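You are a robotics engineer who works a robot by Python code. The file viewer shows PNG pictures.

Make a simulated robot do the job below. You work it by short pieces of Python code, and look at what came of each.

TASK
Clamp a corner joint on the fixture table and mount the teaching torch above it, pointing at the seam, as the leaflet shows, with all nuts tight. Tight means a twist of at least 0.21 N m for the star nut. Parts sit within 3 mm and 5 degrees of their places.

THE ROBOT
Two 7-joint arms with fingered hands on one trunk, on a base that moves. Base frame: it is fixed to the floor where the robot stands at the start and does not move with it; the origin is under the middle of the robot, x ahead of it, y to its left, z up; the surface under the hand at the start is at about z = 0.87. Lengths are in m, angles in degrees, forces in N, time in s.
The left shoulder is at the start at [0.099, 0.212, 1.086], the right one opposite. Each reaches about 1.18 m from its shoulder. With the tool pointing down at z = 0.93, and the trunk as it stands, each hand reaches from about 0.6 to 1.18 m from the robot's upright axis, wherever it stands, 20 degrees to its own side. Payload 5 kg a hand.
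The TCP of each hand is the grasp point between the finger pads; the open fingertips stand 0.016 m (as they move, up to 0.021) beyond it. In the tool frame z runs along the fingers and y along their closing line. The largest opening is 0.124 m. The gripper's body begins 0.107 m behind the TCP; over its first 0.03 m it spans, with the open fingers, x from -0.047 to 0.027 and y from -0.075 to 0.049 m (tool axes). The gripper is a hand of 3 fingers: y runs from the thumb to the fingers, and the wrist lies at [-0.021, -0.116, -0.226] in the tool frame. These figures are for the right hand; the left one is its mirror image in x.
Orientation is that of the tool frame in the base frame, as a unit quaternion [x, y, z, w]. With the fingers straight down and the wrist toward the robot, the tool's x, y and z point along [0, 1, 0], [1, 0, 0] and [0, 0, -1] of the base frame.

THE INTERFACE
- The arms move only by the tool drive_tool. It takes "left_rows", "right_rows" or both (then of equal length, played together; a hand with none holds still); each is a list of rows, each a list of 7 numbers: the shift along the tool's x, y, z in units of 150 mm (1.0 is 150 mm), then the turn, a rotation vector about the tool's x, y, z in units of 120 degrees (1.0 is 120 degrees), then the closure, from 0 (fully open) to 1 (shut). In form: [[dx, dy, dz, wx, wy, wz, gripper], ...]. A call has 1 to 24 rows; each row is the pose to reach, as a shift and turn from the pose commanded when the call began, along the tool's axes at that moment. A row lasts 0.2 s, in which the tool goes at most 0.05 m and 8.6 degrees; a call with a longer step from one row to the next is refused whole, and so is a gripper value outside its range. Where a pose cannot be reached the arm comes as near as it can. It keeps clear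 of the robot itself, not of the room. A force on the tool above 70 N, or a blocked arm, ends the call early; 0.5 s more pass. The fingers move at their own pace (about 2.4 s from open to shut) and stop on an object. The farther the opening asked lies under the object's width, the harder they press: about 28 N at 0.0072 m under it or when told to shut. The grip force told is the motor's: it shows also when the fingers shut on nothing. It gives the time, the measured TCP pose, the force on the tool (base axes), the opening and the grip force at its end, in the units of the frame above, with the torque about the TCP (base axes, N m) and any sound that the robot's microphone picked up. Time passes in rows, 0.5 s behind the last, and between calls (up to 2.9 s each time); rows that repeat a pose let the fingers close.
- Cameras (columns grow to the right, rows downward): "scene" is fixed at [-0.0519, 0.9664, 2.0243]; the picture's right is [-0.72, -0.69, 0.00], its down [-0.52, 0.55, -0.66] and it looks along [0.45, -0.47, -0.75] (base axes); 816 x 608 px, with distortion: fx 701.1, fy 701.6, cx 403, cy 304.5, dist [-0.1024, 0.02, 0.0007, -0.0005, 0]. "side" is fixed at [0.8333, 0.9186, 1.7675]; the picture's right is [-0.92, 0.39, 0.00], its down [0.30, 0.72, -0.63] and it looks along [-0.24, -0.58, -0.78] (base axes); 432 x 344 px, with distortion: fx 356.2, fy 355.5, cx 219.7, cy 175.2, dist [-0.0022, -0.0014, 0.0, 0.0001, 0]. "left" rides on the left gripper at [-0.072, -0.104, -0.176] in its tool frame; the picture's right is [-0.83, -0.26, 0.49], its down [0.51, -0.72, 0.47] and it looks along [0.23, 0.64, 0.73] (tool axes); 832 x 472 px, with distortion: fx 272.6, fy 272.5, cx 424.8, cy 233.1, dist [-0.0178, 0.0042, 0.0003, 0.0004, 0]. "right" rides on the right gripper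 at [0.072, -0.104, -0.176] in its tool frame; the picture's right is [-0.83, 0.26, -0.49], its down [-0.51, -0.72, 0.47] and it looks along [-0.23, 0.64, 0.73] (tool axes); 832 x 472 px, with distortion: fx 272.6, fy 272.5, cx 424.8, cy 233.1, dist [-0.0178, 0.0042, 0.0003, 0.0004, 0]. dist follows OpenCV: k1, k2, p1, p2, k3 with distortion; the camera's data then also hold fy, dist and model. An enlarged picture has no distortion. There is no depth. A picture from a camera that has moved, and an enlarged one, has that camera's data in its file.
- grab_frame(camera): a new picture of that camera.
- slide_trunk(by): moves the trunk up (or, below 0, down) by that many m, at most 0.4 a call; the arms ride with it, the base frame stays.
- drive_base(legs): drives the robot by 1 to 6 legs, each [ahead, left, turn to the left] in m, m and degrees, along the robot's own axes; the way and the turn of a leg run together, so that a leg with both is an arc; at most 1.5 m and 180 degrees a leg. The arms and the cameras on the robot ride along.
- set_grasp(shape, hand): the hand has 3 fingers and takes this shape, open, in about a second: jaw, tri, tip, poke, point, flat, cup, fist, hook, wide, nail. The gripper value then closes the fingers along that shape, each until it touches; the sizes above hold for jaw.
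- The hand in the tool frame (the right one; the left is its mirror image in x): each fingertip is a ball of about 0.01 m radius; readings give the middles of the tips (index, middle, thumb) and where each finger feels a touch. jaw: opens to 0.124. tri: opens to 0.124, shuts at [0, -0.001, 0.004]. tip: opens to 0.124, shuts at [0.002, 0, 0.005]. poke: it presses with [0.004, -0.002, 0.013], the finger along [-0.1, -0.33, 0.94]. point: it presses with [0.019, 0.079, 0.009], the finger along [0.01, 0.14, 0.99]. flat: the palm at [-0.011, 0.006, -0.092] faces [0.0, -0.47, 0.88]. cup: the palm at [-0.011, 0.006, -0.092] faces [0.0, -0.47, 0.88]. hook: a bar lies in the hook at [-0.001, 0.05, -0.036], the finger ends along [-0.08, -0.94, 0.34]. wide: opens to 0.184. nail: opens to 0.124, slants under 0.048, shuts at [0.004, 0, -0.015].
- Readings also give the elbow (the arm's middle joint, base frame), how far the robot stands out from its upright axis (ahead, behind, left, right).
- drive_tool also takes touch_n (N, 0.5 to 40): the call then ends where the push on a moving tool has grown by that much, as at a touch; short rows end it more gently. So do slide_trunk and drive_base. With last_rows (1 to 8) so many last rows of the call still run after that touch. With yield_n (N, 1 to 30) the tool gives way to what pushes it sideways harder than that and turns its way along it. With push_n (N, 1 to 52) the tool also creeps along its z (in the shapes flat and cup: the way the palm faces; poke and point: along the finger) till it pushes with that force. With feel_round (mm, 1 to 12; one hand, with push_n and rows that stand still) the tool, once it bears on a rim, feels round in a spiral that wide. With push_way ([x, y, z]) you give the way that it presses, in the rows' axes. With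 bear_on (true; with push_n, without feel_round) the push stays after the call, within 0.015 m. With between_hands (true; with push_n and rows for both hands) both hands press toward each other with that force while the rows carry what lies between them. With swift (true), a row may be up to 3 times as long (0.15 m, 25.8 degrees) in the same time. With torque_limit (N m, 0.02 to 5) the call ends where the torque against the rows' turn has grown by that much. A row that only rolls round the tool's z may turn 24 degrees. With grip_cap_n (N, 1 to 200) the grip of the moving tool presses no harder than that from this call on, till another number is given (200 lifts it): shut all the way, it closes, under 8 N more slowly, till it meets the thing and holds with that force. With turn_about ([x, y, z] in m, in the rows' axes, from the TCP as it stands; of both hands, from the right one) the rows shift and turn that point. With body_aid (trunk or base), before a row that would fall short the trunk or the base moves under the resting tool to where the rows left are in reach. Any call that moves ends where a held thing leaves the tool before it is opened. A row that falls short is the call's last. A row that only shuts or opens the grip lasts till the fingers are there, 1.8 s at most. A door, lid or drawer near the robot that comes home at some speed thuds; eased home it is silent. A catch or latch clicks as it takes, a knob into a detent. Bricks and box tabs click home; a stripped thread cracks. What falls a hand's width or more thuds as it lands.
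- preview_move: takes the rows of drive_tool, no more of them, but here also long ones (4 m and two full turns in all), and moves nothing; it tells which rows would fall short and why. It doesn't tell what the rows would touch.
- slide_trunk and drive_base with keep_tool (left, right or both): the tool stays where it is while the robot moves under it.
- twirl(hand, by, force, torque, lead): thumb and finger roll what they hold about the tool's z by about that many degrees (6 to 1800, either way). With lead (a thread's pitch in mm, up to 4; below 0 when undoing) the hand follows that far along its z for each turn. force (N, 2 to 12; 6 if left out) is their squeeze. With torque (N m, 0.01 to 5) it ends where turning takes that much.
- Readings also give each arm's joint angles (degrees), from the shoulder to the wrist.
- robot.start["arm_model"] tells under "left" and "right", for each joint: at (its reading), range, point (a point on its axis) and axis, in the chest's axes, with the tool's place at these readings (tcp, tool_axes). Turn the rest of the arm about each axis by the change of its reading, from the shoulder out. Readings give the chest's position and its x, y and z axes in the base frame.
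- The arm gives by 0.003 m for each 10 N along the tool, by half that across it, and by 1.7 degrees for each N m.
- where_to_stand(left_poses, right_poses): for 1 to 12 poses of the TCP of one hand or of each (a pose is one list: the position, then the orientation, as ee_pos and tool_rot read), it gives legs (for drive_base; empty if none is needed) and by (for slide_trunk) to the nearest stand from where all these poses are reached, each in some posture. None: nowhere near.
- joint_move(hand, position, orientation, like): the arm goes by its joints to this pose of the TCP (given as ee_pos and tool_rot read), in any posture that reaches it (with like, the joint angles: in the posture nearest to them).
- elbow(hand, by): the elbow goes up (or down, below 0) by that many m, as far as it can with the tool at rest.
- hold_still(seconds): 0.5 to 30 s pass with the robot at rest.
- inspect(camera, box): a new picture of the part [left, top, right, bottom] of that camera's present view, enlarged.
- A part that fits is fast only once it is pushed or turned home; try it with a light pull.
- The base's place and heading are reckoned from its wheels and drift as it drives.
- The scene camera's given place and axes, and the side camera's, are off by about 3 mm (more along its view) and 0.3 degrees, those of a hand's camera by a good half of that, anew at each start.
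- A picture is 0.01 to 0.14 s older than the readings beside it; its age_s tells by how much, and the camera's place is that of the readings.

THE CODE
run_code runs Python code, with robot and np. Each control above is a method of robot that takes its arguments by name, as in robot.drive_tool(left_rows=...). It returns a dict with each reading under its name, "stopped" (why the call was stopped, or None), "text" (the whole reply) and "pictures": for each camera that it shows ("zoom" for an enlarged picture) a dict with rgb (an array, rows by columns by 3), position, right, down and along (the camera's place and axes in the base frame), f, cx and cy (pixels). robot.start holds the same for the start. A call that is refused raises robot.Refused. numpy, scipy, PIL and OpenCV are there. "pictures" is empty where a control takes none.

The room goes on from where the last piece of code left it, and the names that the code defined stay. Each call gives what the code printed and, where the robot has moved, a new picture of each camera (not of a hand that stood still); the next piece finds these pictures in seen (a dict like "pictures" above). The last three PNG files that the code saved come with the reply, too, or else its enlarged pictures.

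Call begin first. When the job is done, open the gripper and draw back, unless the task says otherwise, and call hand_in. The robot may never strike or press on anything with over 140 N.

Request:
begin()

```text
The code runs in /workdir/runs/start0.
clock: 0.0
left_ee_pos: [0.4429, 0.5249, 1.2051]
left_tool_rot: [0.707, 0.707, 0.0, 0.0]
left_wrist_force: [-0.7, 0.6, 0.7]
left_ft_torque: [0.02, 0.02, 0.01]
left_grip_width: 0.1237
left_grasp_force: 0.1
left_shape: jaw
left_fingertips: [[-0.009, 0.0707, 0.0043], [0.0157, 0.0714, 0.0048], [-0.0006, -0.0724, 0.0027]]
left_joint angles: [34.0, 84.2, 60.7, 118.7, 96.6, -110.9, 25.5]
left_elbow: [0.1161, 0.6891, 1.0705]
right_ee_pos: [0.7171, 0.0767, 1.1141]
right_tool_rot: [0.707, 0.707, 0.0, 0.0]
right_wrist_force: [-0.6, 0.7, 0.7]
right_ft_torque: [0.0, -0.02, -0.01]
right_grip_width: 0.1233
right_grasp_force: 0.0
right_shape: jaw
right_fingertips: [[0.0095, 0.0716, 0.0033], [-0.0162, 0.0725, 0.006], [-0.0004, -0.0711, 0.0017]]
right_joint angles: [125.4, 16.2, -56.9, 104.2, 56.6, -115.2, 69.5]
right_elbow: [0.5695, -0.3168, 1.1006]
trunk travel left (down, up): [-0.275, 0.288]
robot x, y, heading: [-0.001, -0.0006, -0.1]
stands out: [0.813, 0.297, 0.769, 0.399]
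chest position: [0.0829, -0.0005, 1.098]
chest axes: [[0.8074, 0.0, -0.59], [0.0, 1.0, 0.0], [0.59, 0.0, 0.8074]]
at 0 s; pictures: scene, right, left, side
```

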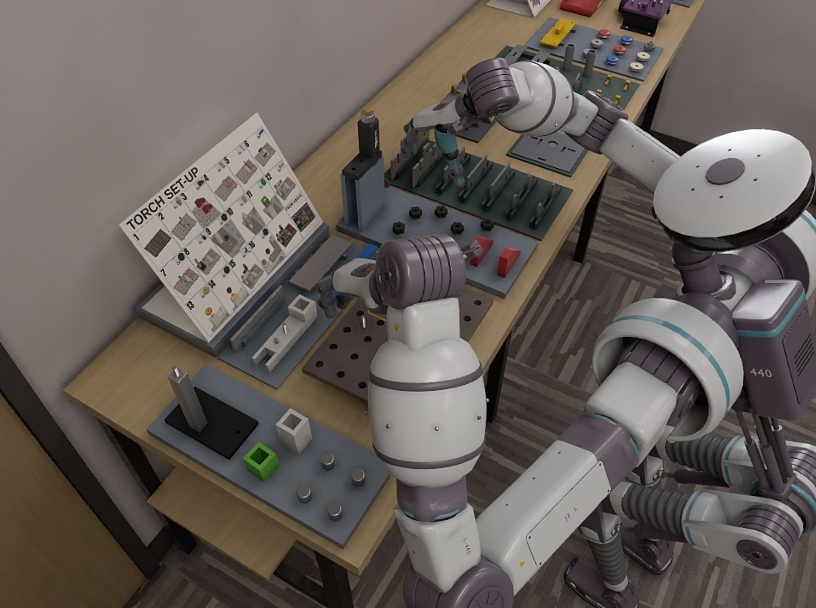

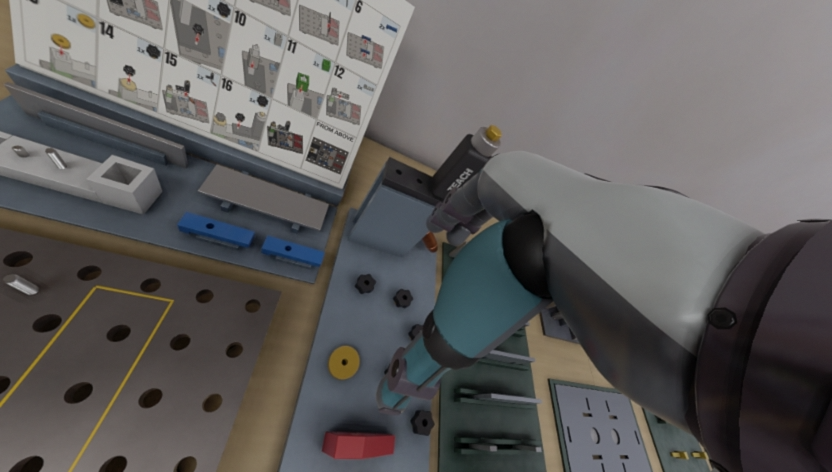

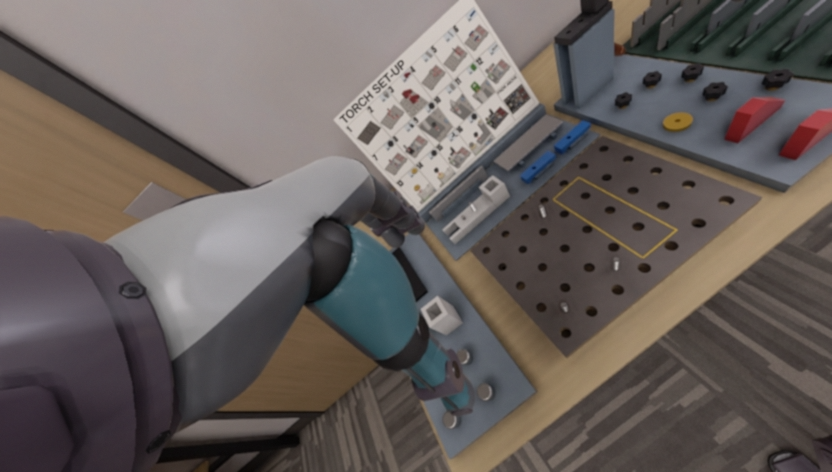

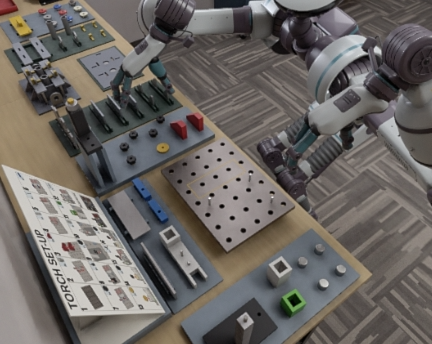

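```python
r=robot.inspect(camera="scene", box=[110,100,340,350])
print(r['text'])
print(robot.start.keys())
print(robot.start['arm_model'])
r2=robot.inspect(camera="right", box=[0,0,420,210])
```

```text
2.36 times; it has an f, cx and cy of its own
dict_keys(['stopped', 'text', 'clock', 'left_ee_pos', 'left_tool_rot', 'left_wrist_force', 'left_ft_torque', 'left_grip_width', 'left_grasp_force', 'left_shape', 'left_fingertips', 'left_joint angles', 'left_elbow', 'right_ee_pos', 'right_tool_rot', 'right_wrist_force', 'right_ft_torque', 'right_grip_width', 'right_grasp_force', 'right_shape', 'right_fingertips', 'right_joint angles', 'right_elbow', 'trunk travel left (down, up)', 'robot x, y, heading', 'stands out', 'chest position', 'chest axes', 'pictures', 'arm_model'])
{'left': {'at': [34.01, 84.25, 60.71, 118.75, 96.57, -110.88, 25.47], 'range': [[-66.0, 170.0], [-23.0, 147.0], [-147.0, 147.0], [2.0, 144.0], [-164.0, 164.0], [-115.0, 115.0], [-172.0, 172.0]], 'point': [[0.02, 0.1279, 0.0], [0.02, 0.2117, 0.0], [0.028, 0.3545, -0.0119], [0.0439, 0.6909, -0.0041], [0.0306, 0.6669, 0.1391], [0.0016, 0.5462, 0.4125], [0.0542, 0.5462, 0.3966]], 'axis': [[0.0, -1.0, 0.0], [0.829, 0.0, 0.5593], [-0.0561, -0.995, 0.0831], [0.9952, -0.049, 0.0842], [0.0968, 0.4019, -0.9105], [-0.1246, -0.9028, -0.4117], [-0.9571, 0.0, 0.2897]], 'slides': [False, False, False, False, False, False, False], 'tcp': [0.2281, 0.5249, 0.2988], 'tool_axes': [[0.0001, 1.0, 0.0001], [0.8074, -0.0001, 0.5901], [0.5901, 0.0, -0.8074]]}, 'right': {'at': [125.43, 16.16, -56.87, 104.2, 56.58, -115.16, 69.54], 'range': [[-66.0, 170.0], [-23.0, 147.0], [-147.0, 147.0], [2.0, 144.0], [-164.0, 164.0], [-115.0, 115.0], [-172.0, 172.0]], 'point': [[0.02, -0.128, 0.0], [0.02, -0.2117, 0.0], [0.1323, -0.2517, 0.0799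], [0.3898, -0.316, 0.2872], [0.3714, -0.1988, 0.3719], [0.2768, 0.0559, 0.4999], [0.3294, 0.0559, 0.484]], 'axis': [[0.0, -1.0, 0.0], [0.5797, 0.0, -0.8148], [0.7826, -0.2783, 0.5568], [-0.6094, -0.525, 0.5941], [-0.3151, 0.848, 0.4261], [0.2716, -0.3497, 0.8966], [0.957, -0.0001, -0.2899]], 'slides': [False, False, False, False, False, False, False], 'tcp': [0.5033, 0.0772, 0.3861], 'tool_axes': [[0.0001, 1.0, 0.0001], [0.8075, -0.0001, 0.5898], [0.5898, 0.0, -0.8075]]}}
at 0 s; pictures: 002_zoom.png, 003_zoom.png
```

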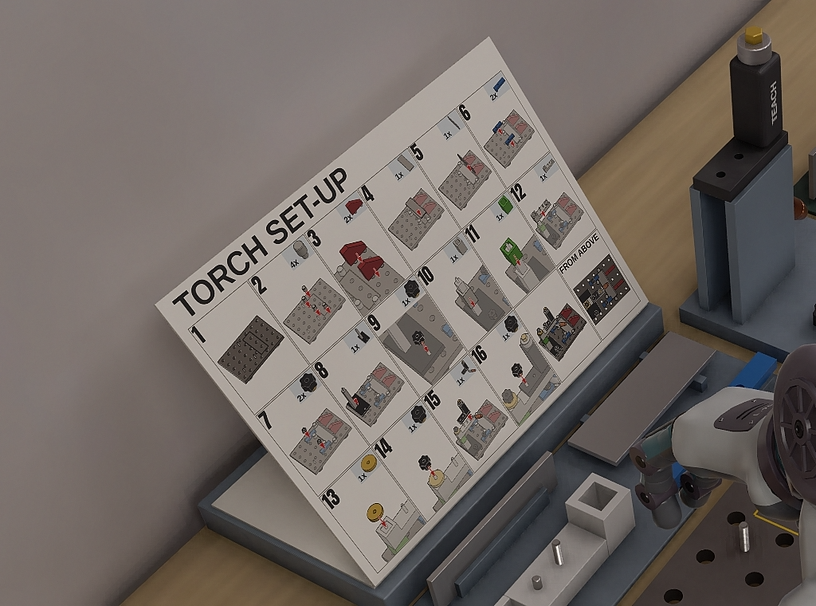

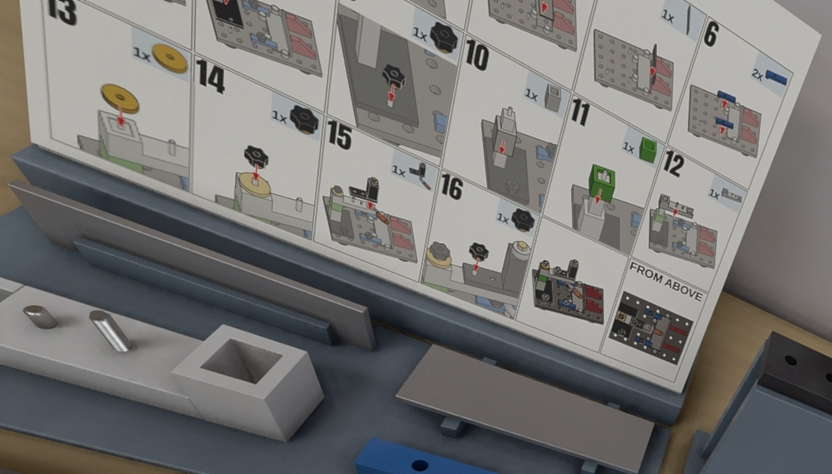

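```python
import cv2
from PIL import Image
from scipy.spatial.transform import Rotation as Rot
def save(name, img):
    Image.fromarray(np.ascontiguousarray(img).astype(np.uint8)).save(name)
def zoom(cam, box, name=None):
    r=robot.inspect(camera=cam, box=[int(b) for b in box])
    p=r['pictures']['zoom']
    if name: save(name,p['rgb'])
    return p
p=zoom('scene',[120,190,256,291],'a.png')
print({k:(v if k!='rgb' else v.shape) for k,v in p.items()})
print({k:(v if k!='rgb' else v.shape) for k,v in robot.start['pictures']['scene'].items()})
p=zoom('scene',[190,115,326,216],'b.png')
p=zoom('scene',[160,245,296,346],'c.png')
```

```text
{'position': array([-0.0519,  0.9664,  2.0243]), 'right': array([-0.7236, -0.6902,  0.    ]), 'down': array([-0.5207,  0.5459, -0.6564]), 'along': array([ 0.4531, -0.475 , -0.7544]), 'f': 4059.5, 'cx': 1670.5, 'cy': 680.3, 'age_s': 0.067, 'rgb': (606, 816, 3)}
{'position': array([-0.0519,  0.9664,  2.0243]), 'right': array([-0.7236, -0.6902,  0.    ]), 'down': array([-0.5207,  0.5459, -0.6564]), 'along': array([ 0.4531, -0.475 , -0.7544]), 'f': 701.1, 'cx': 403.0, 'cy': 304.5, 'fy': 701.6, 'dist': array([-0.1024,  0.02  ,  0.0007, -0.0005,  0.    ]), 'model': 'radial', 'age_s': 0.067, 'rgb': (608, 816, 3)}
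at 0 s; pictures: a.png, b.png, c.png
```

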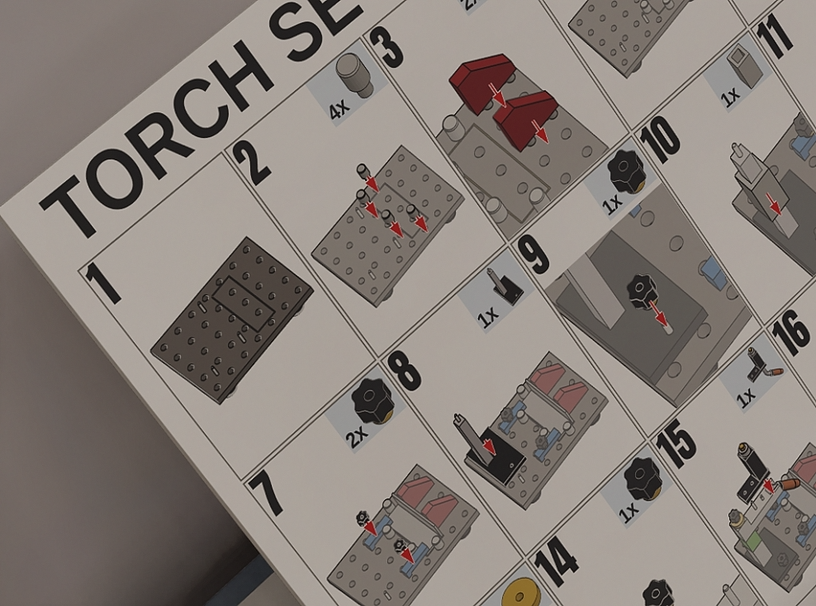

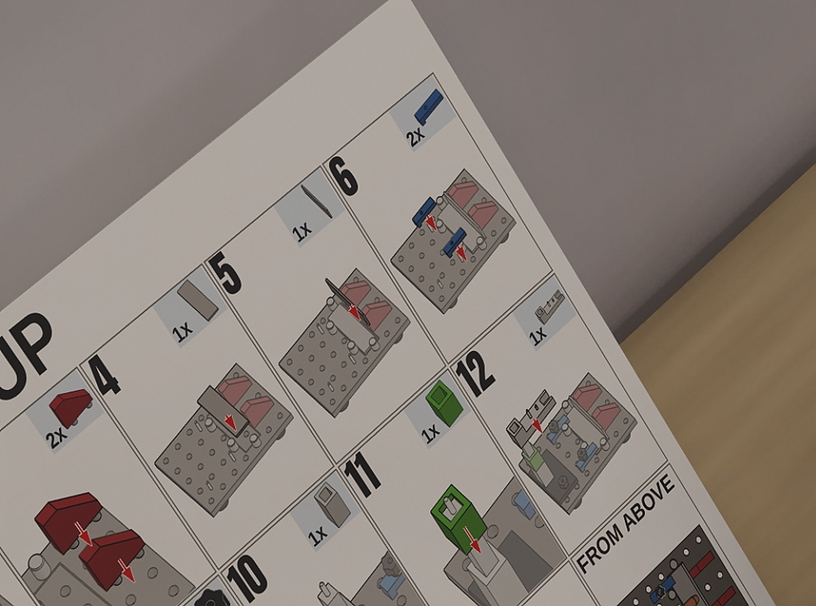

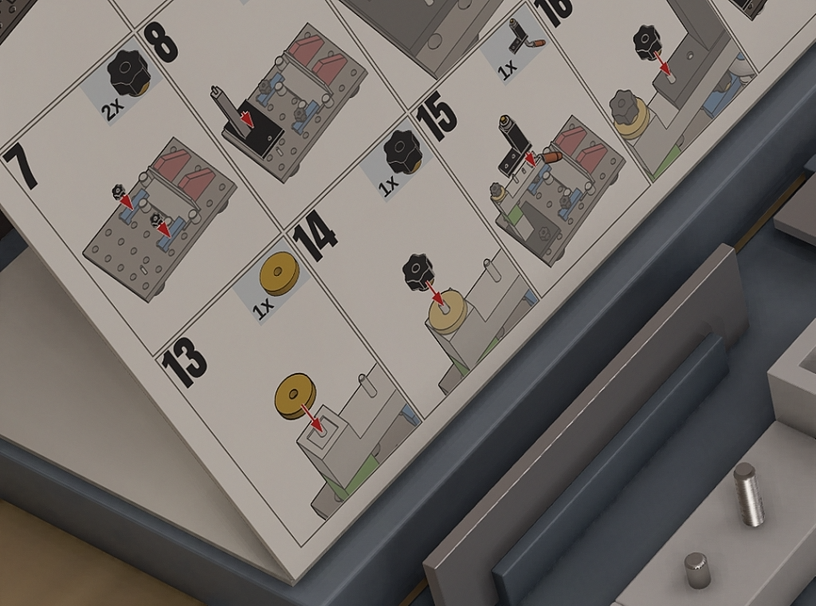

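```python
def Kmat(p):
    return np.array([[p['f'],0,p['cx']],[0,p.get('fy',p['f']),p['cy']],[0,0,1.]])
def Rcam(p):
    return np.array([p['right'],p['down'],p['along']],float)
def dist(p):
    return np.array(p.get('dist',np.zeros(5)),float)
def ray(p,uv):
    uv=np.array(uv,float).reshape(-1,1,2)
    n=cv2.undistortPoints(uv,Kmat(p),dist(p)).reshape(-1,2)
    d=np.c_[n,np.ones(len(n))]@Rcam(p)
    d/=np.linalg.norm(d,axis=1,keepdims=True)
    return d
def onz(p,uv,z):
    d=ray(p,uv); o=np.array(p['position'],float)
    t=(z-o[2])/d[:,2]
    return o+d*t[:,None]
def proj(p,X):
    X=np.array(X,float).reshape(-1,3)
    Xc=(X-np.array(p['position']))@Rcam(p).T
    x=Xc[:,0]/Xc[:,2]; y=Xc[:,1]/Xc[:,2]
    k1,k2,p1,p2,k3=dist(p)
    r2=x*x+y*y
    rad=1+k1*r2+k2*r2*r2+k3*r2**3
    xd=x*rad+2*p1*x*y+p2*(r2+2*x*x); yd=y*rad+p1*(r2+2*y*y)+2*p2*x*y
    return np.c_[p['f']*xd+p['cx'],p.get('fy',p['f'])*yd+p['cy']]
def tri(obs):
    A=np.zeros((3,3));b=np.zeros(3);L=[]
    for p,uv in obs:
        d=ray(p,uv)[0];o=np.array(p['position'],float)
        M=np.eye(3)-np.outer(d,d);A+=M;b+=M@o;L.append((M,o))
    X=np.linalg.solve(A,b)
    return X,[float(np.linalg.norm(M@(X-o))) for M,o in L]
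def warp(p,O,U,V,w,h):
    # picture of plane: pixel (i,j) -> O+U*i+V*j
    ii,jj=np.meshgrid(np.arange(w),np.arange(h))
    X=np.array(O)[None,:]+ii.reshape(-1,1)*np.array(U)[None,:]+jj.reshape(-1,1)*np.array(V)[None,:]
    uv=proj(p,X).astype(np.float32)
    Xc=(X-np.array(p['position']))@Rcam(p).T
    uv[Xc[:,2]<=0.01]=-10
    return cv2.remap(p['rgb'],uv[:,0].reshape(h,w),uv[:,1].reshape(h,w),cv2.INTER_CUBIC)
np.set_printoptions(precision=4,suppress=True,linewidth=160)
S0=robot.start['pictures']
z1=zoom('scene',[110,100,340,350])
z2=zoom('left',[320,0,560,220],'a.png')
z3=zoom('side',[0,150,200,344],'b.png')
```

```text
at 0 s; pictures: a.png, b.png
```

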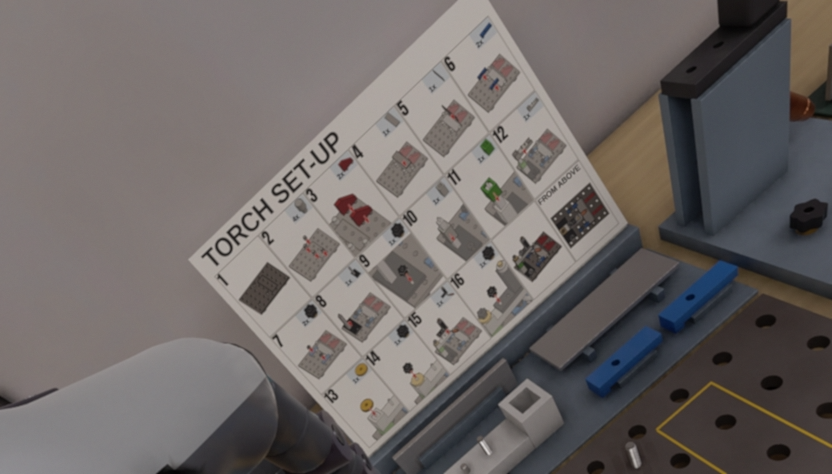

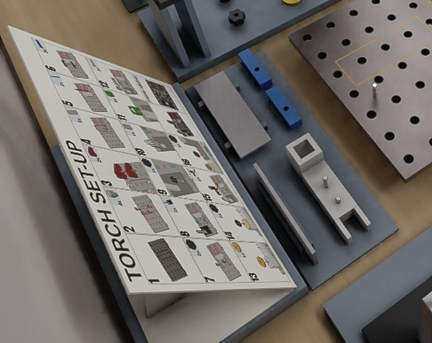

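```python
TL,e=tri([(z1,(156,303)),(z2,(189,260)),(z3,(127,293))]);print(TL,e)
TR,e=tri([(z1,(490,37)),(z3,(9,26))]);print(TR,e)
BR,e=tri([(z1,(648,304)),(z2,(628,225)),(z3,(175,84))]);print(BR,e)
BL,e=tri([(z1,(375,585)),(z2,(369,456)),(z3,(295,287))]);print(BL,e)
U=(TR-TL+BR-BL)/2;V=(BL-TL+BR-TR)/2
print(np.linalg.norm(U),np.linalg.norm(V),U,V)
tiles=[]
for x in (115,205):
    for y in (105,180,250):
        tiles.append(zoom('scene',[x,y,x+136,y+101]))
W=2100;H=int(W*np.linalg.norm(V)/np.linalg.norm(U))
acc=np.zeros((H,W,3),np.uint8)
for t in tiles:
    w=warp(t,TL,U/W,V/H,W,H)
    m=cv2.erode((w.sum(2)>0).astype(np.uint8),np.ones((9,9)))>0
    acc[m]=w[m]
leaf=acc
save('a.png',np.clip(acc[:, :W//2+20]*1.35,0,255));save('b.png',np.clip(acc[:, W//2-20:]*1.35,0,255))
```

```text
[0.9945 0.6405 1.1475] [0.0035879145076821595, 0.0026471492044218997, 0.0011118136094309431]
[1.0889 0.235  1.1505] [0.002714824333531922, 0.002714824333532146]
[0.9372 0.2039 0.8942] [0.0038333523690277462, 0.0029382633912812092, 0.0009809615380944527]
[0.8479 0.6052 0.8888] [0.0029465467880305956, 0.001900554695053719, 0.001489410144514456]
0.4137122120243186 0.2994552699369736 [ 0.0919 -0.4034  0.0042] [-0.1491 -0.0332 -0.2575]
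at 0 s; pictures: a.png, b.png
```

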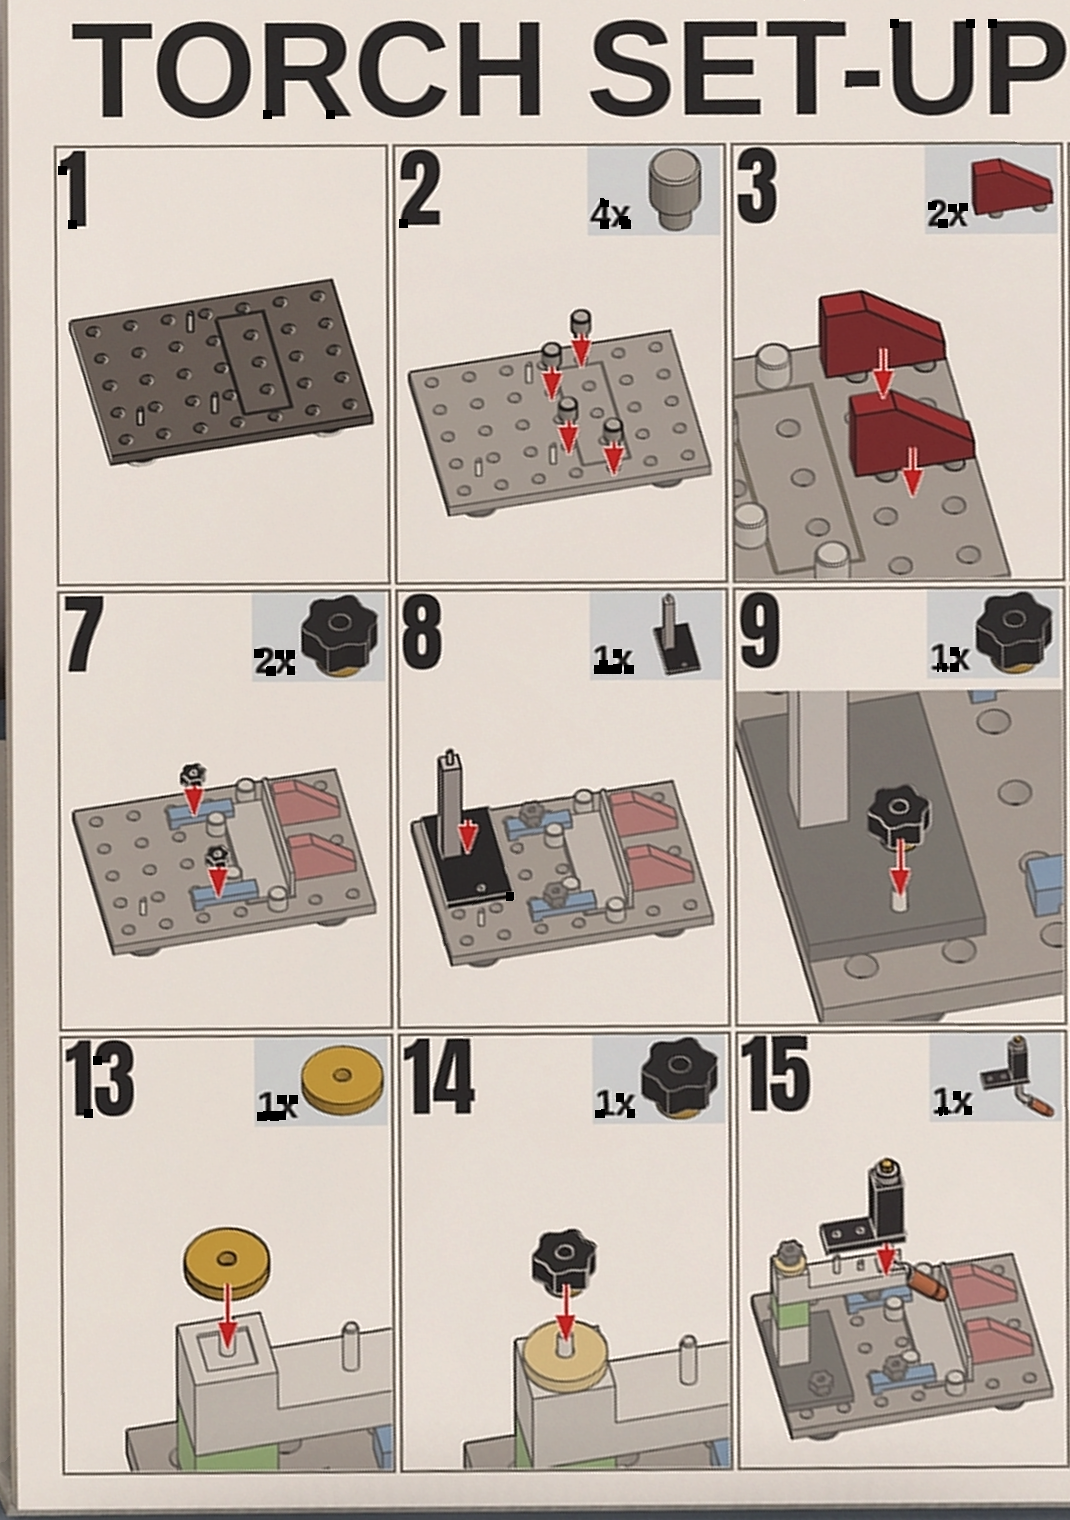

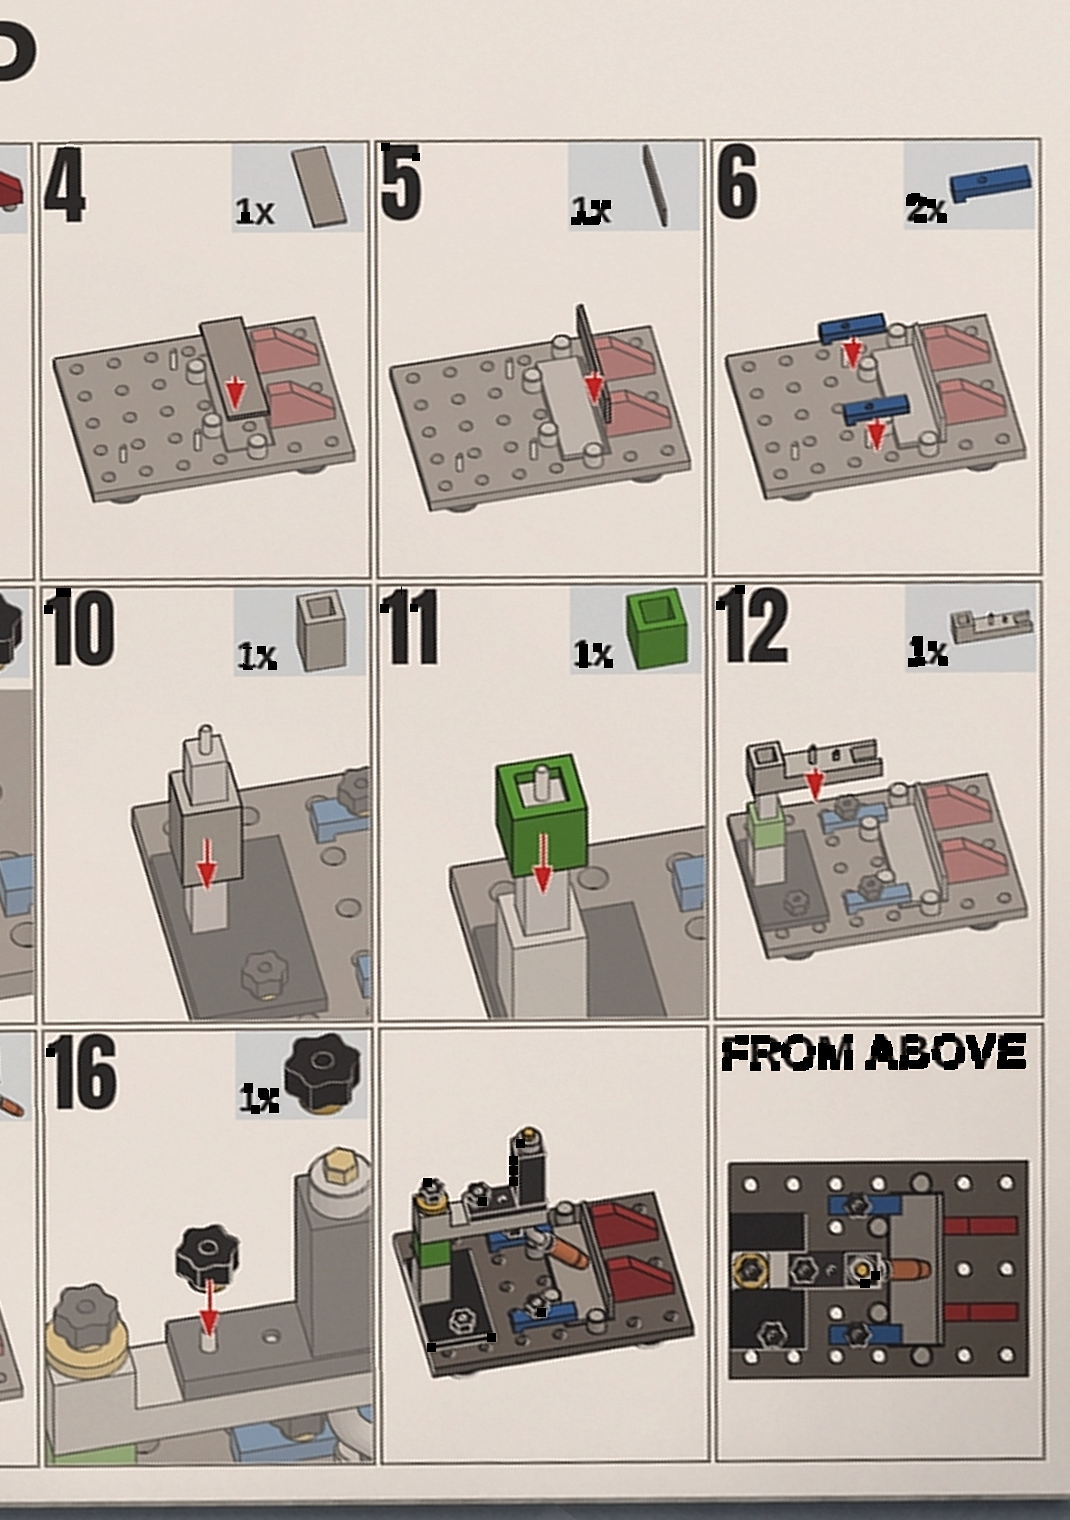

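```python
def panel(r,c,sc=3,tl=None):
    x0=(55+c*337)/W; y0=(142+r*442)/H
    w=337*sc;h=442*sc
    O=TL+U*x0+V*y0
    cen=proj(S0['scene'],O+U*168/W+V*221/H)[0]
    t=zoom('scene',[cen[0]-50,cen[1]-37,cen[0]+50,cen[1]+37])
    return np.clip(warp(t,O,U/W/sc,V/H/sc,w,h)*1.35,0,255)
save('a.png',panel(2,5)[300:1150])
save('b.png',np.hstack([panel(0,1)[300:1200],panel(0,4)[300:1200]]))
save('c.png',np.hstack([panel(0,5)[300:1200],panel(2,4)[300:1200]]))
```

```text
at 0 s; pictures: a.png
```

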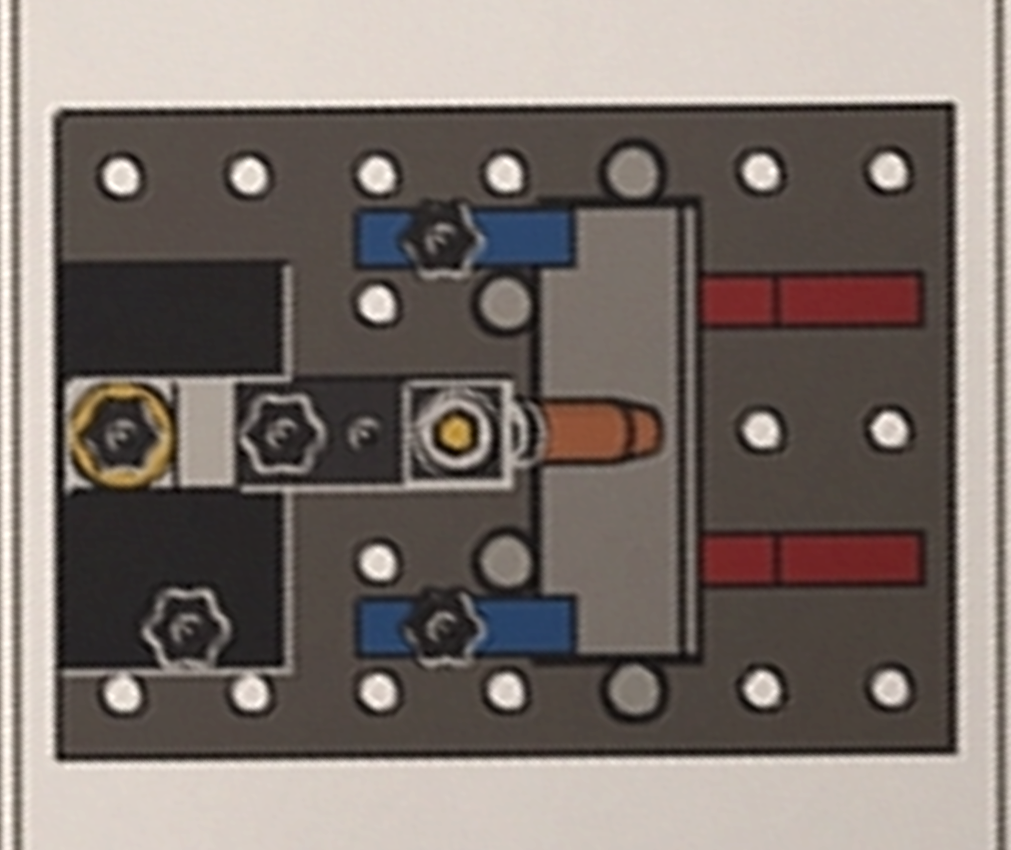

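```python
zoom('scene',[140,350,400,550],'a.png')
zoom('scene',[330,100,550,300],'b.png')
zoom('side',[130,120,310,260],'c.png')
```

```text
at 0 s; pictures: a.png, b.png, c.png
```

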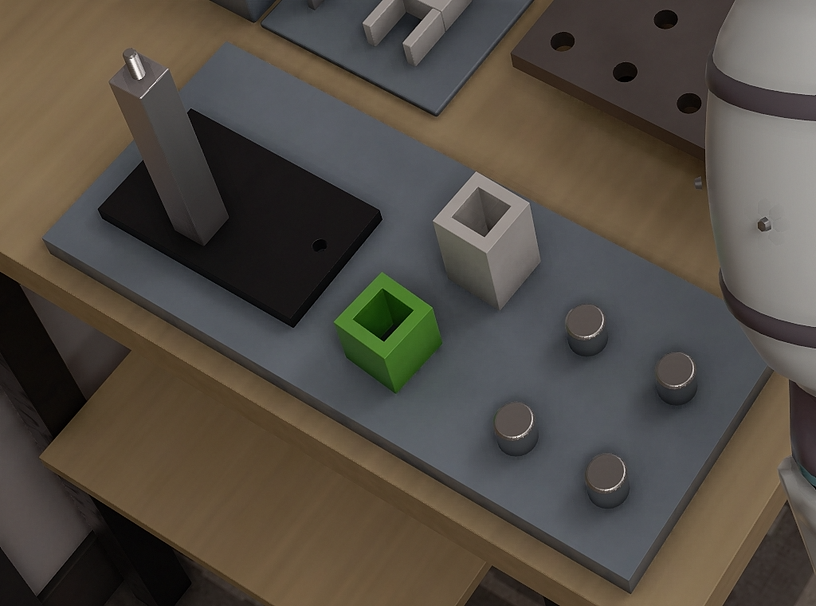

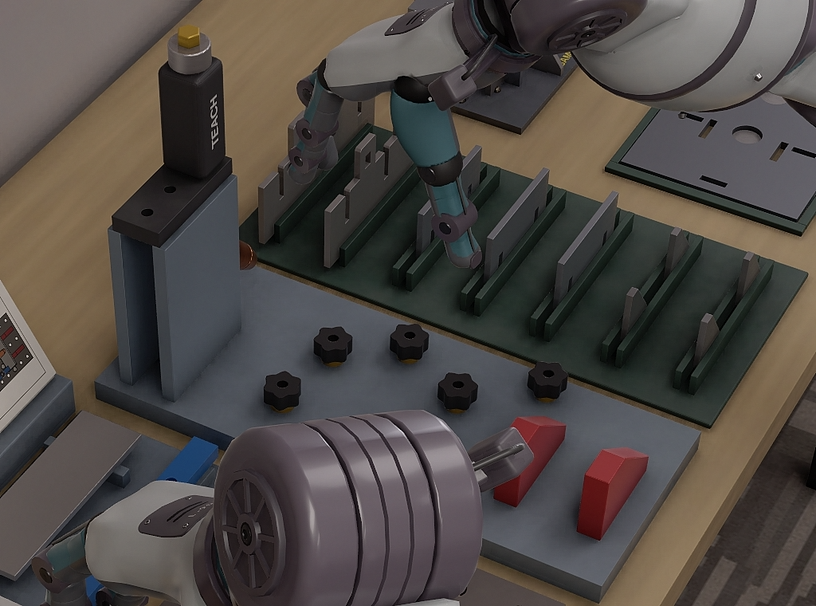

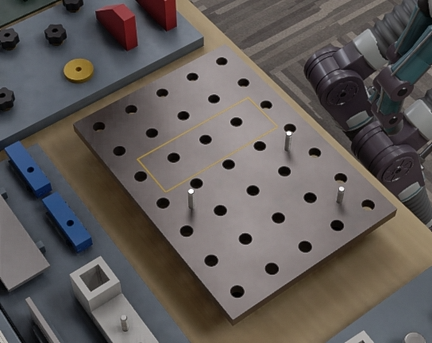

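```python
zr=zoom('right',[0,215,330,472],'a.png')
zl=zoom('left',[460,120,770,365],'b.png')
zs=zoom('side',[130,120,310,260])
```

```text
at 0 s; pictures: a.png, b.png
```

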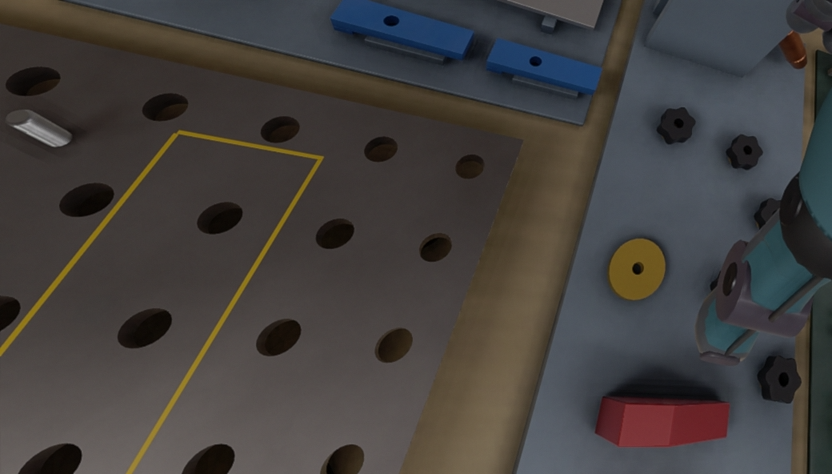

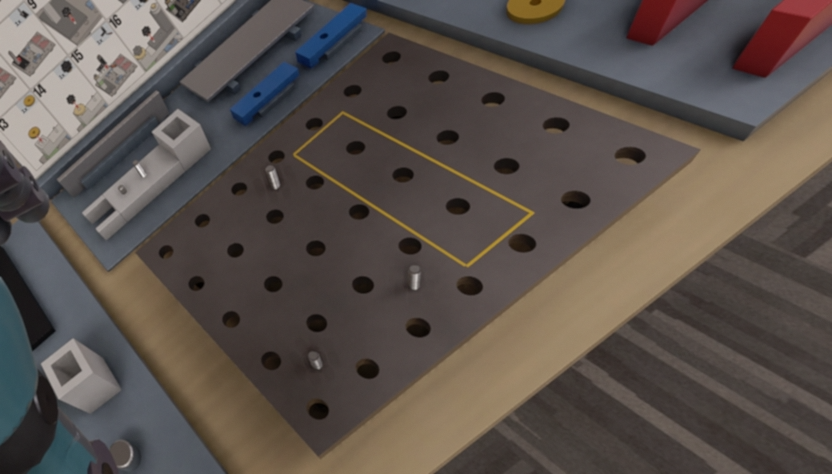

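```python
for n,o in {'00':[(zl,(318,410)),(zs,(368,205))],'04':[(zl,(166,251)),(zs,(237,291))],'60':[(zl,(630,155)),(zs,(222,62))],
 '64':[(zl,(391,57)),(zs,(99,126)),(zr,(469,166))],'64lr':[(zl,(391,57)),(zr,(469,166))],'42':[(zl,(403,174)),(zr,(145,328)),(zs,(205,139))],'42lr':[(zl,(403,174)),(zr,(145,328))],
 'washer':[(zl,(536,3)),(zr,(638,268)),(zs,(78,69))]}.items():
    print(n,*tri(o))
def topview(p,z,x0,x1,y0,y1,s=0.001):
    # image up = +x, left=+y
    w=int((y1-y0)/s);h=int((x1-x0)/s)
    return warp(p,[x1,y1,z],[0,-s,0],[-s,0,0],w,h)
save('a.png',topview(S0['scene'],0.89,0.3,1.1,-0.2,1.0))
save('b.png',topview(S0['side'],0.89,0.3,1.1,-0.2,1.0))
```

```text
00 [0.4352 0.4478 0.9058] [0.00010797441442463458, 0.0001079744144244722]
04 [0.6295 0.4939 0.9064] [0.00024580526781065726, 0.0002458052678106968]
60 [0.5057 0.1583 0.9064] [0.0001438482549589258, 0.00014384825495895789]
64 [0.7012 0.2032 0.9059] [0.0018159881004862861, 0.0021856766874516313, 0.0033798450465058923]
64lr [0.7046 0.2025 0.9007] [0.0015999023712545601, 0.0015999023712546675]
42 [0.5809 0.2761 0.9048] [0.0008908591096510298, 0.0022706132498976376, 0.001868876826458216]
42lr [0.5824 0.2762 0.9018] [0.0008343184324744376, 0.0008343184324742269]
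washer [0.692  0.0649 0.8746] [0.0023989476455023415, 0.003965241499578496, 0.002590843080161556]
at 0 s; pictures: a.png, b.png
```

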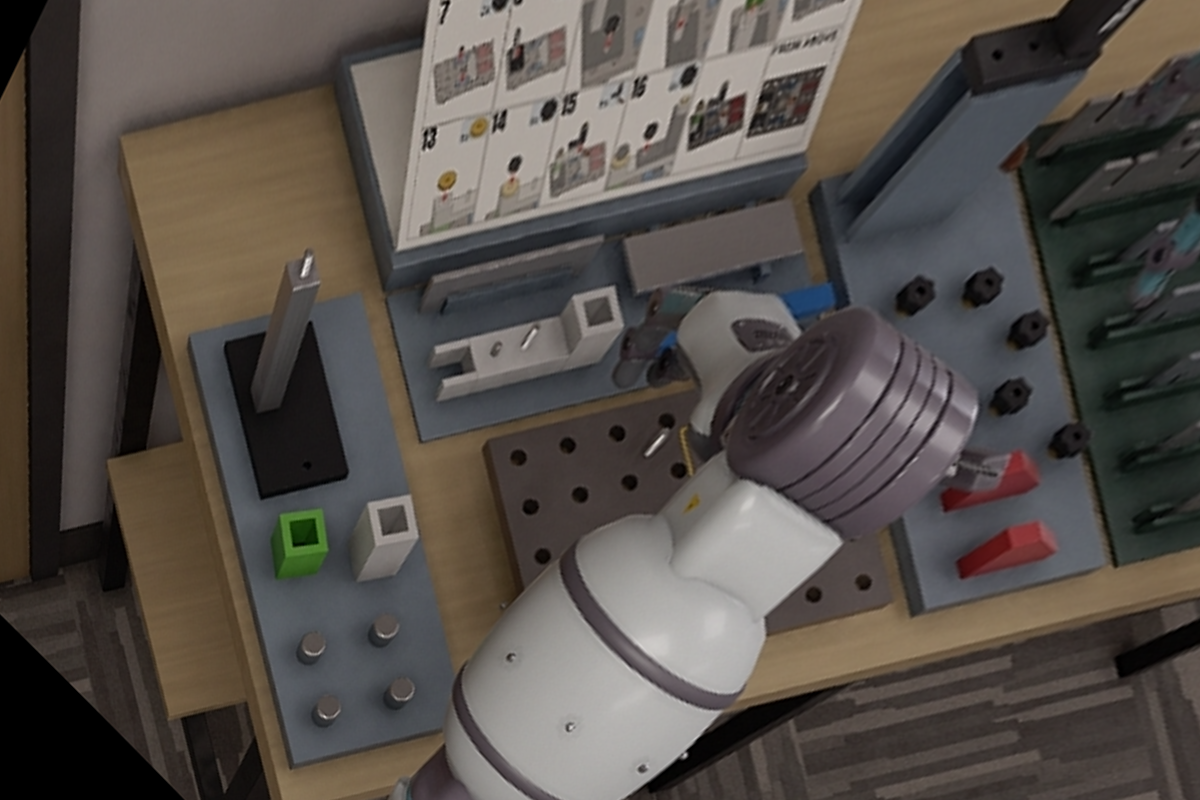

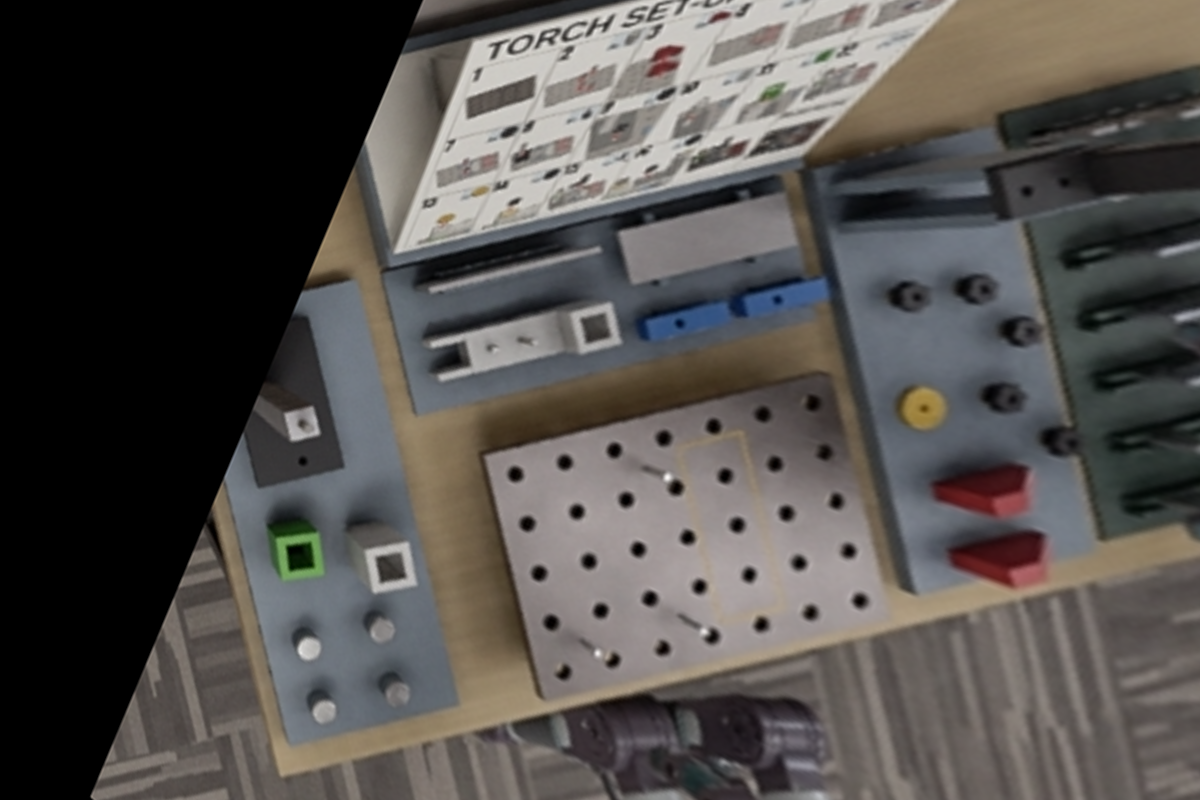

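```python
TH=np.radians(13.5)
ev=np.array([np.cos(TH),np.sin(TH),0]);eu=np.array([np.sin(TH),-np.cos(TH),0]);ez=np.array([0,0,1.])
def Rdown(yaw):
    a=np.radians(yaw)
    y=np.array([np.cos(a),np.sin(a),0]);z=np.array([0,0,-1.]);x=np.cross(y,z)
    return np.c_[x,y,z]
def pose(p,yaw): return list(map(float,p))+list(map(float,Rot.from_matrix(Rdown(yaw)).as_quat()))
print(Rdown(0))
L=[pose([0.39,0.68,0.91],13.5),pose([0.70,0.74,0.98],13.5),pose([0.47,0.25,0.93],13.5),pose([0.76,0.48,0.91],13.5),pose([0.53,0.47,1.1],13.5)]
Rr=[pose([0.54,0.0,0.91],13.5),pose([0.8,0.08,0.9],13.5),pose([0.91,0.06,1.15],13.5),pose([0.86,0.29,0.9],13.5),pose([0.53,0.47,1.1],13.5),pose([0.47,0.43,0.95],13.5),pose([0.58,0.276,0.92],103.5)]
print(robot.where_to_stand(left_poses=L,right_poses=Rr)['text'])
print(robot.where_to_stand(left_poses=L)['text'])
print(robot.where_to_stand(right_poses=Rr)['text'])
```

```text
[[-0.  1.  0.]
 [ 1.  0.  0.]
 [ 0.  0. -1.]]
legs: [[0.0, 0.075, 0.0], [0.0, 0.0, 15.0]]
by: 0.2
legs: [[-0.075, 0.15, 0.0]]
by: 0.0
legs: [[0.0, 0.075, 0.0]]
by: 0.1
at 0 s; pictures: scene, side
```

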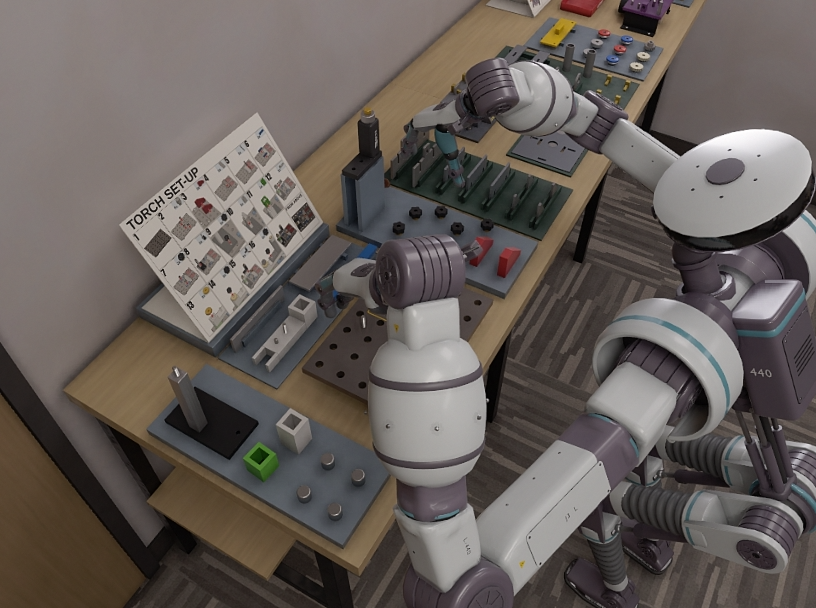

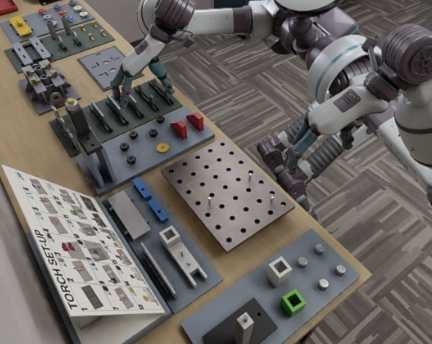

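```python
AM=robot.start['arm_model']
ST=dict(robot.start)
def upd(r):
    for k,v in r.items():
        if k not in('pictures','text'): ST[k]=v
    return r
def fk_chest(h,q,full=False):
    m=AM[h];Rt=np.eye(3);t=np.zeros(3);pts=[];axs=[]
    for i in range(7):
        a=np.array(m['axis'][i]);a=a/np.linalg.norm(a);p=np.array(m['point'][i])
        pts.append(Rt@p+t);axs.append(Rt@a)
        Ri=Rot.from_rotvec(a*np.radians(q[i]-m['at'][i])).as_matrix()
        t=Rt@(p-Ri@p)+t;Rt=Rt@Ri
    P=Rt@np.array(m['tcp'])+t;R=Rt@np.array(m['tool_axes']).T
    return (P,R,np.array(pts),np.array(axs)) if full else (P,R)
def chest():
    return np.array(ST['chest position'],float),np.array(ST['chest axes'],float).T
def fk(h,q,ch=None):
    c,C=ch or chest();P,R,pts,axs=fk_chest(h,q,True)
    return C@P+c,C@R,pts@C.T+c,axs@C.T
for h in('left','right'):
    P,R,pts,_=fk(h,ST[h+'_joint angles']);print(P,R,pts,sep='\n')
r=upd(robot.slide_trunk(by=0.2));print(r['text'])
for h in('left','right'):
    P,R,pts,_=fk(h,ST[h+'_joint angles']);print(P,R,sep='\n')
```

```text
[0.4434 0.5247 1.2043]
[[-0.0004  1.0001 -0.0008]
 [ 1.      0.0005 -0.0021]
 [-0.002  -0.0008 -1.0001]]
[[0.099  0.1274 1.0862]
 [0.099  0.2112 1.0862]
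 [0.0985 0.354  1.0717]
 [0.1159 0.6904 1.0684]
 [0.1897 0.6666 1.1918]
 [0.3278 0.5464 1.4298]
 [0.3608 0.5463 1.3859]]
[0.7172 0.0761 1.1121]
[[ 0.0005  1.     -0.0014]
 [ 1.     -0.0004 -0.0015]
 [-0.0014 -0.0014 -1.    ]]
[[ 0.099  -0.1285  1.0862]
 [ 0.099  -0.2122  1.0862]
 [ 0.2368 -0.2523  1.0844]
 [ 0.567  -0.3168  1.0996]
 [ 0.6023 -0.1996  1.1788]
 [ 0.6017  0.0552  1.3378]
 [ 0.6347  0.0551  1.2939]]
clock: 3.1
left_ee_pos: [0.4447, 0.5247, 1.4026]
left_tool_rot: [0.707, 0.707, -0.001, -0.002]
left_wrist_force: [-0.6, 0.1, 0.4]
left_ft_torque: [-0.01, 0.0, -0.01]
left_grip_width: 0.1237
left_grasp_force: 0.0
left_shape: jaw
left_fingertips: [[-0.009, 0.0707, 0.0043], [0.0157, 0.0714, 0.0048], [-0.0006, -0.0724, 0.0027]]
left_joint angles: [39.0, 86.6, 38.0, 115.7, 94.8, -106.9, 24.8]
left_elbow: [0.0874, 0.6939, 1.2861]
right_ee_pos: [0.7194, 0.0773, 1.31]
right_tool_rot: [0.706, 0.708, -0.003, -0.002]
right_wrist_force: [-0.5, 0.6, 0.1]
right_ft_torque: [0.04, 0.03, -0.01]
right_grip_width: 0.1235
right_grasp_force: 0.0
right_shape: jaw
right_fingertips: [[0.0095, 0.0716, 0.0033], [-0.0162, 0.0725, 0.006], [-0.0004, -0.0711, 0.0017]]
right_joint angles: [109.4, 13.5, -53.2, 98.5, 50.7, -115.1, 62.7]
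right_elbow: [0.5299, -0.2925, 1.2781]
trunk travel left (down, up): [-0.475, 0.088]
robot x, y, heading: [-0.0009, -0.0006, -0.1]
stands out: [0.814, 0.26, 0.769, 0.379]
chest position: [0.0433, 0.0004, 1.2913]
chest axes: [[0.9204, -0.0001, -0.391], [0.0001, 1.0, -0.0001], [0.391, 0.0, 0.9204]]
[0.4458 0.5255 1.4021]
[[ 0.0002  1.     -0.0059]
 [ 1.     -0.0002 -0.002 ]
 [-0.0021 -0.0059 -1.    ]]
[0.7192 0.0774 1.3102]
[[-0.0003  1.     -0.004 ]
 [ 1.      0.0003  0.0003]
 [ 0.0003 -0.004  -1.    ]]
at 3 s; pictures: scene, right, left, side
```

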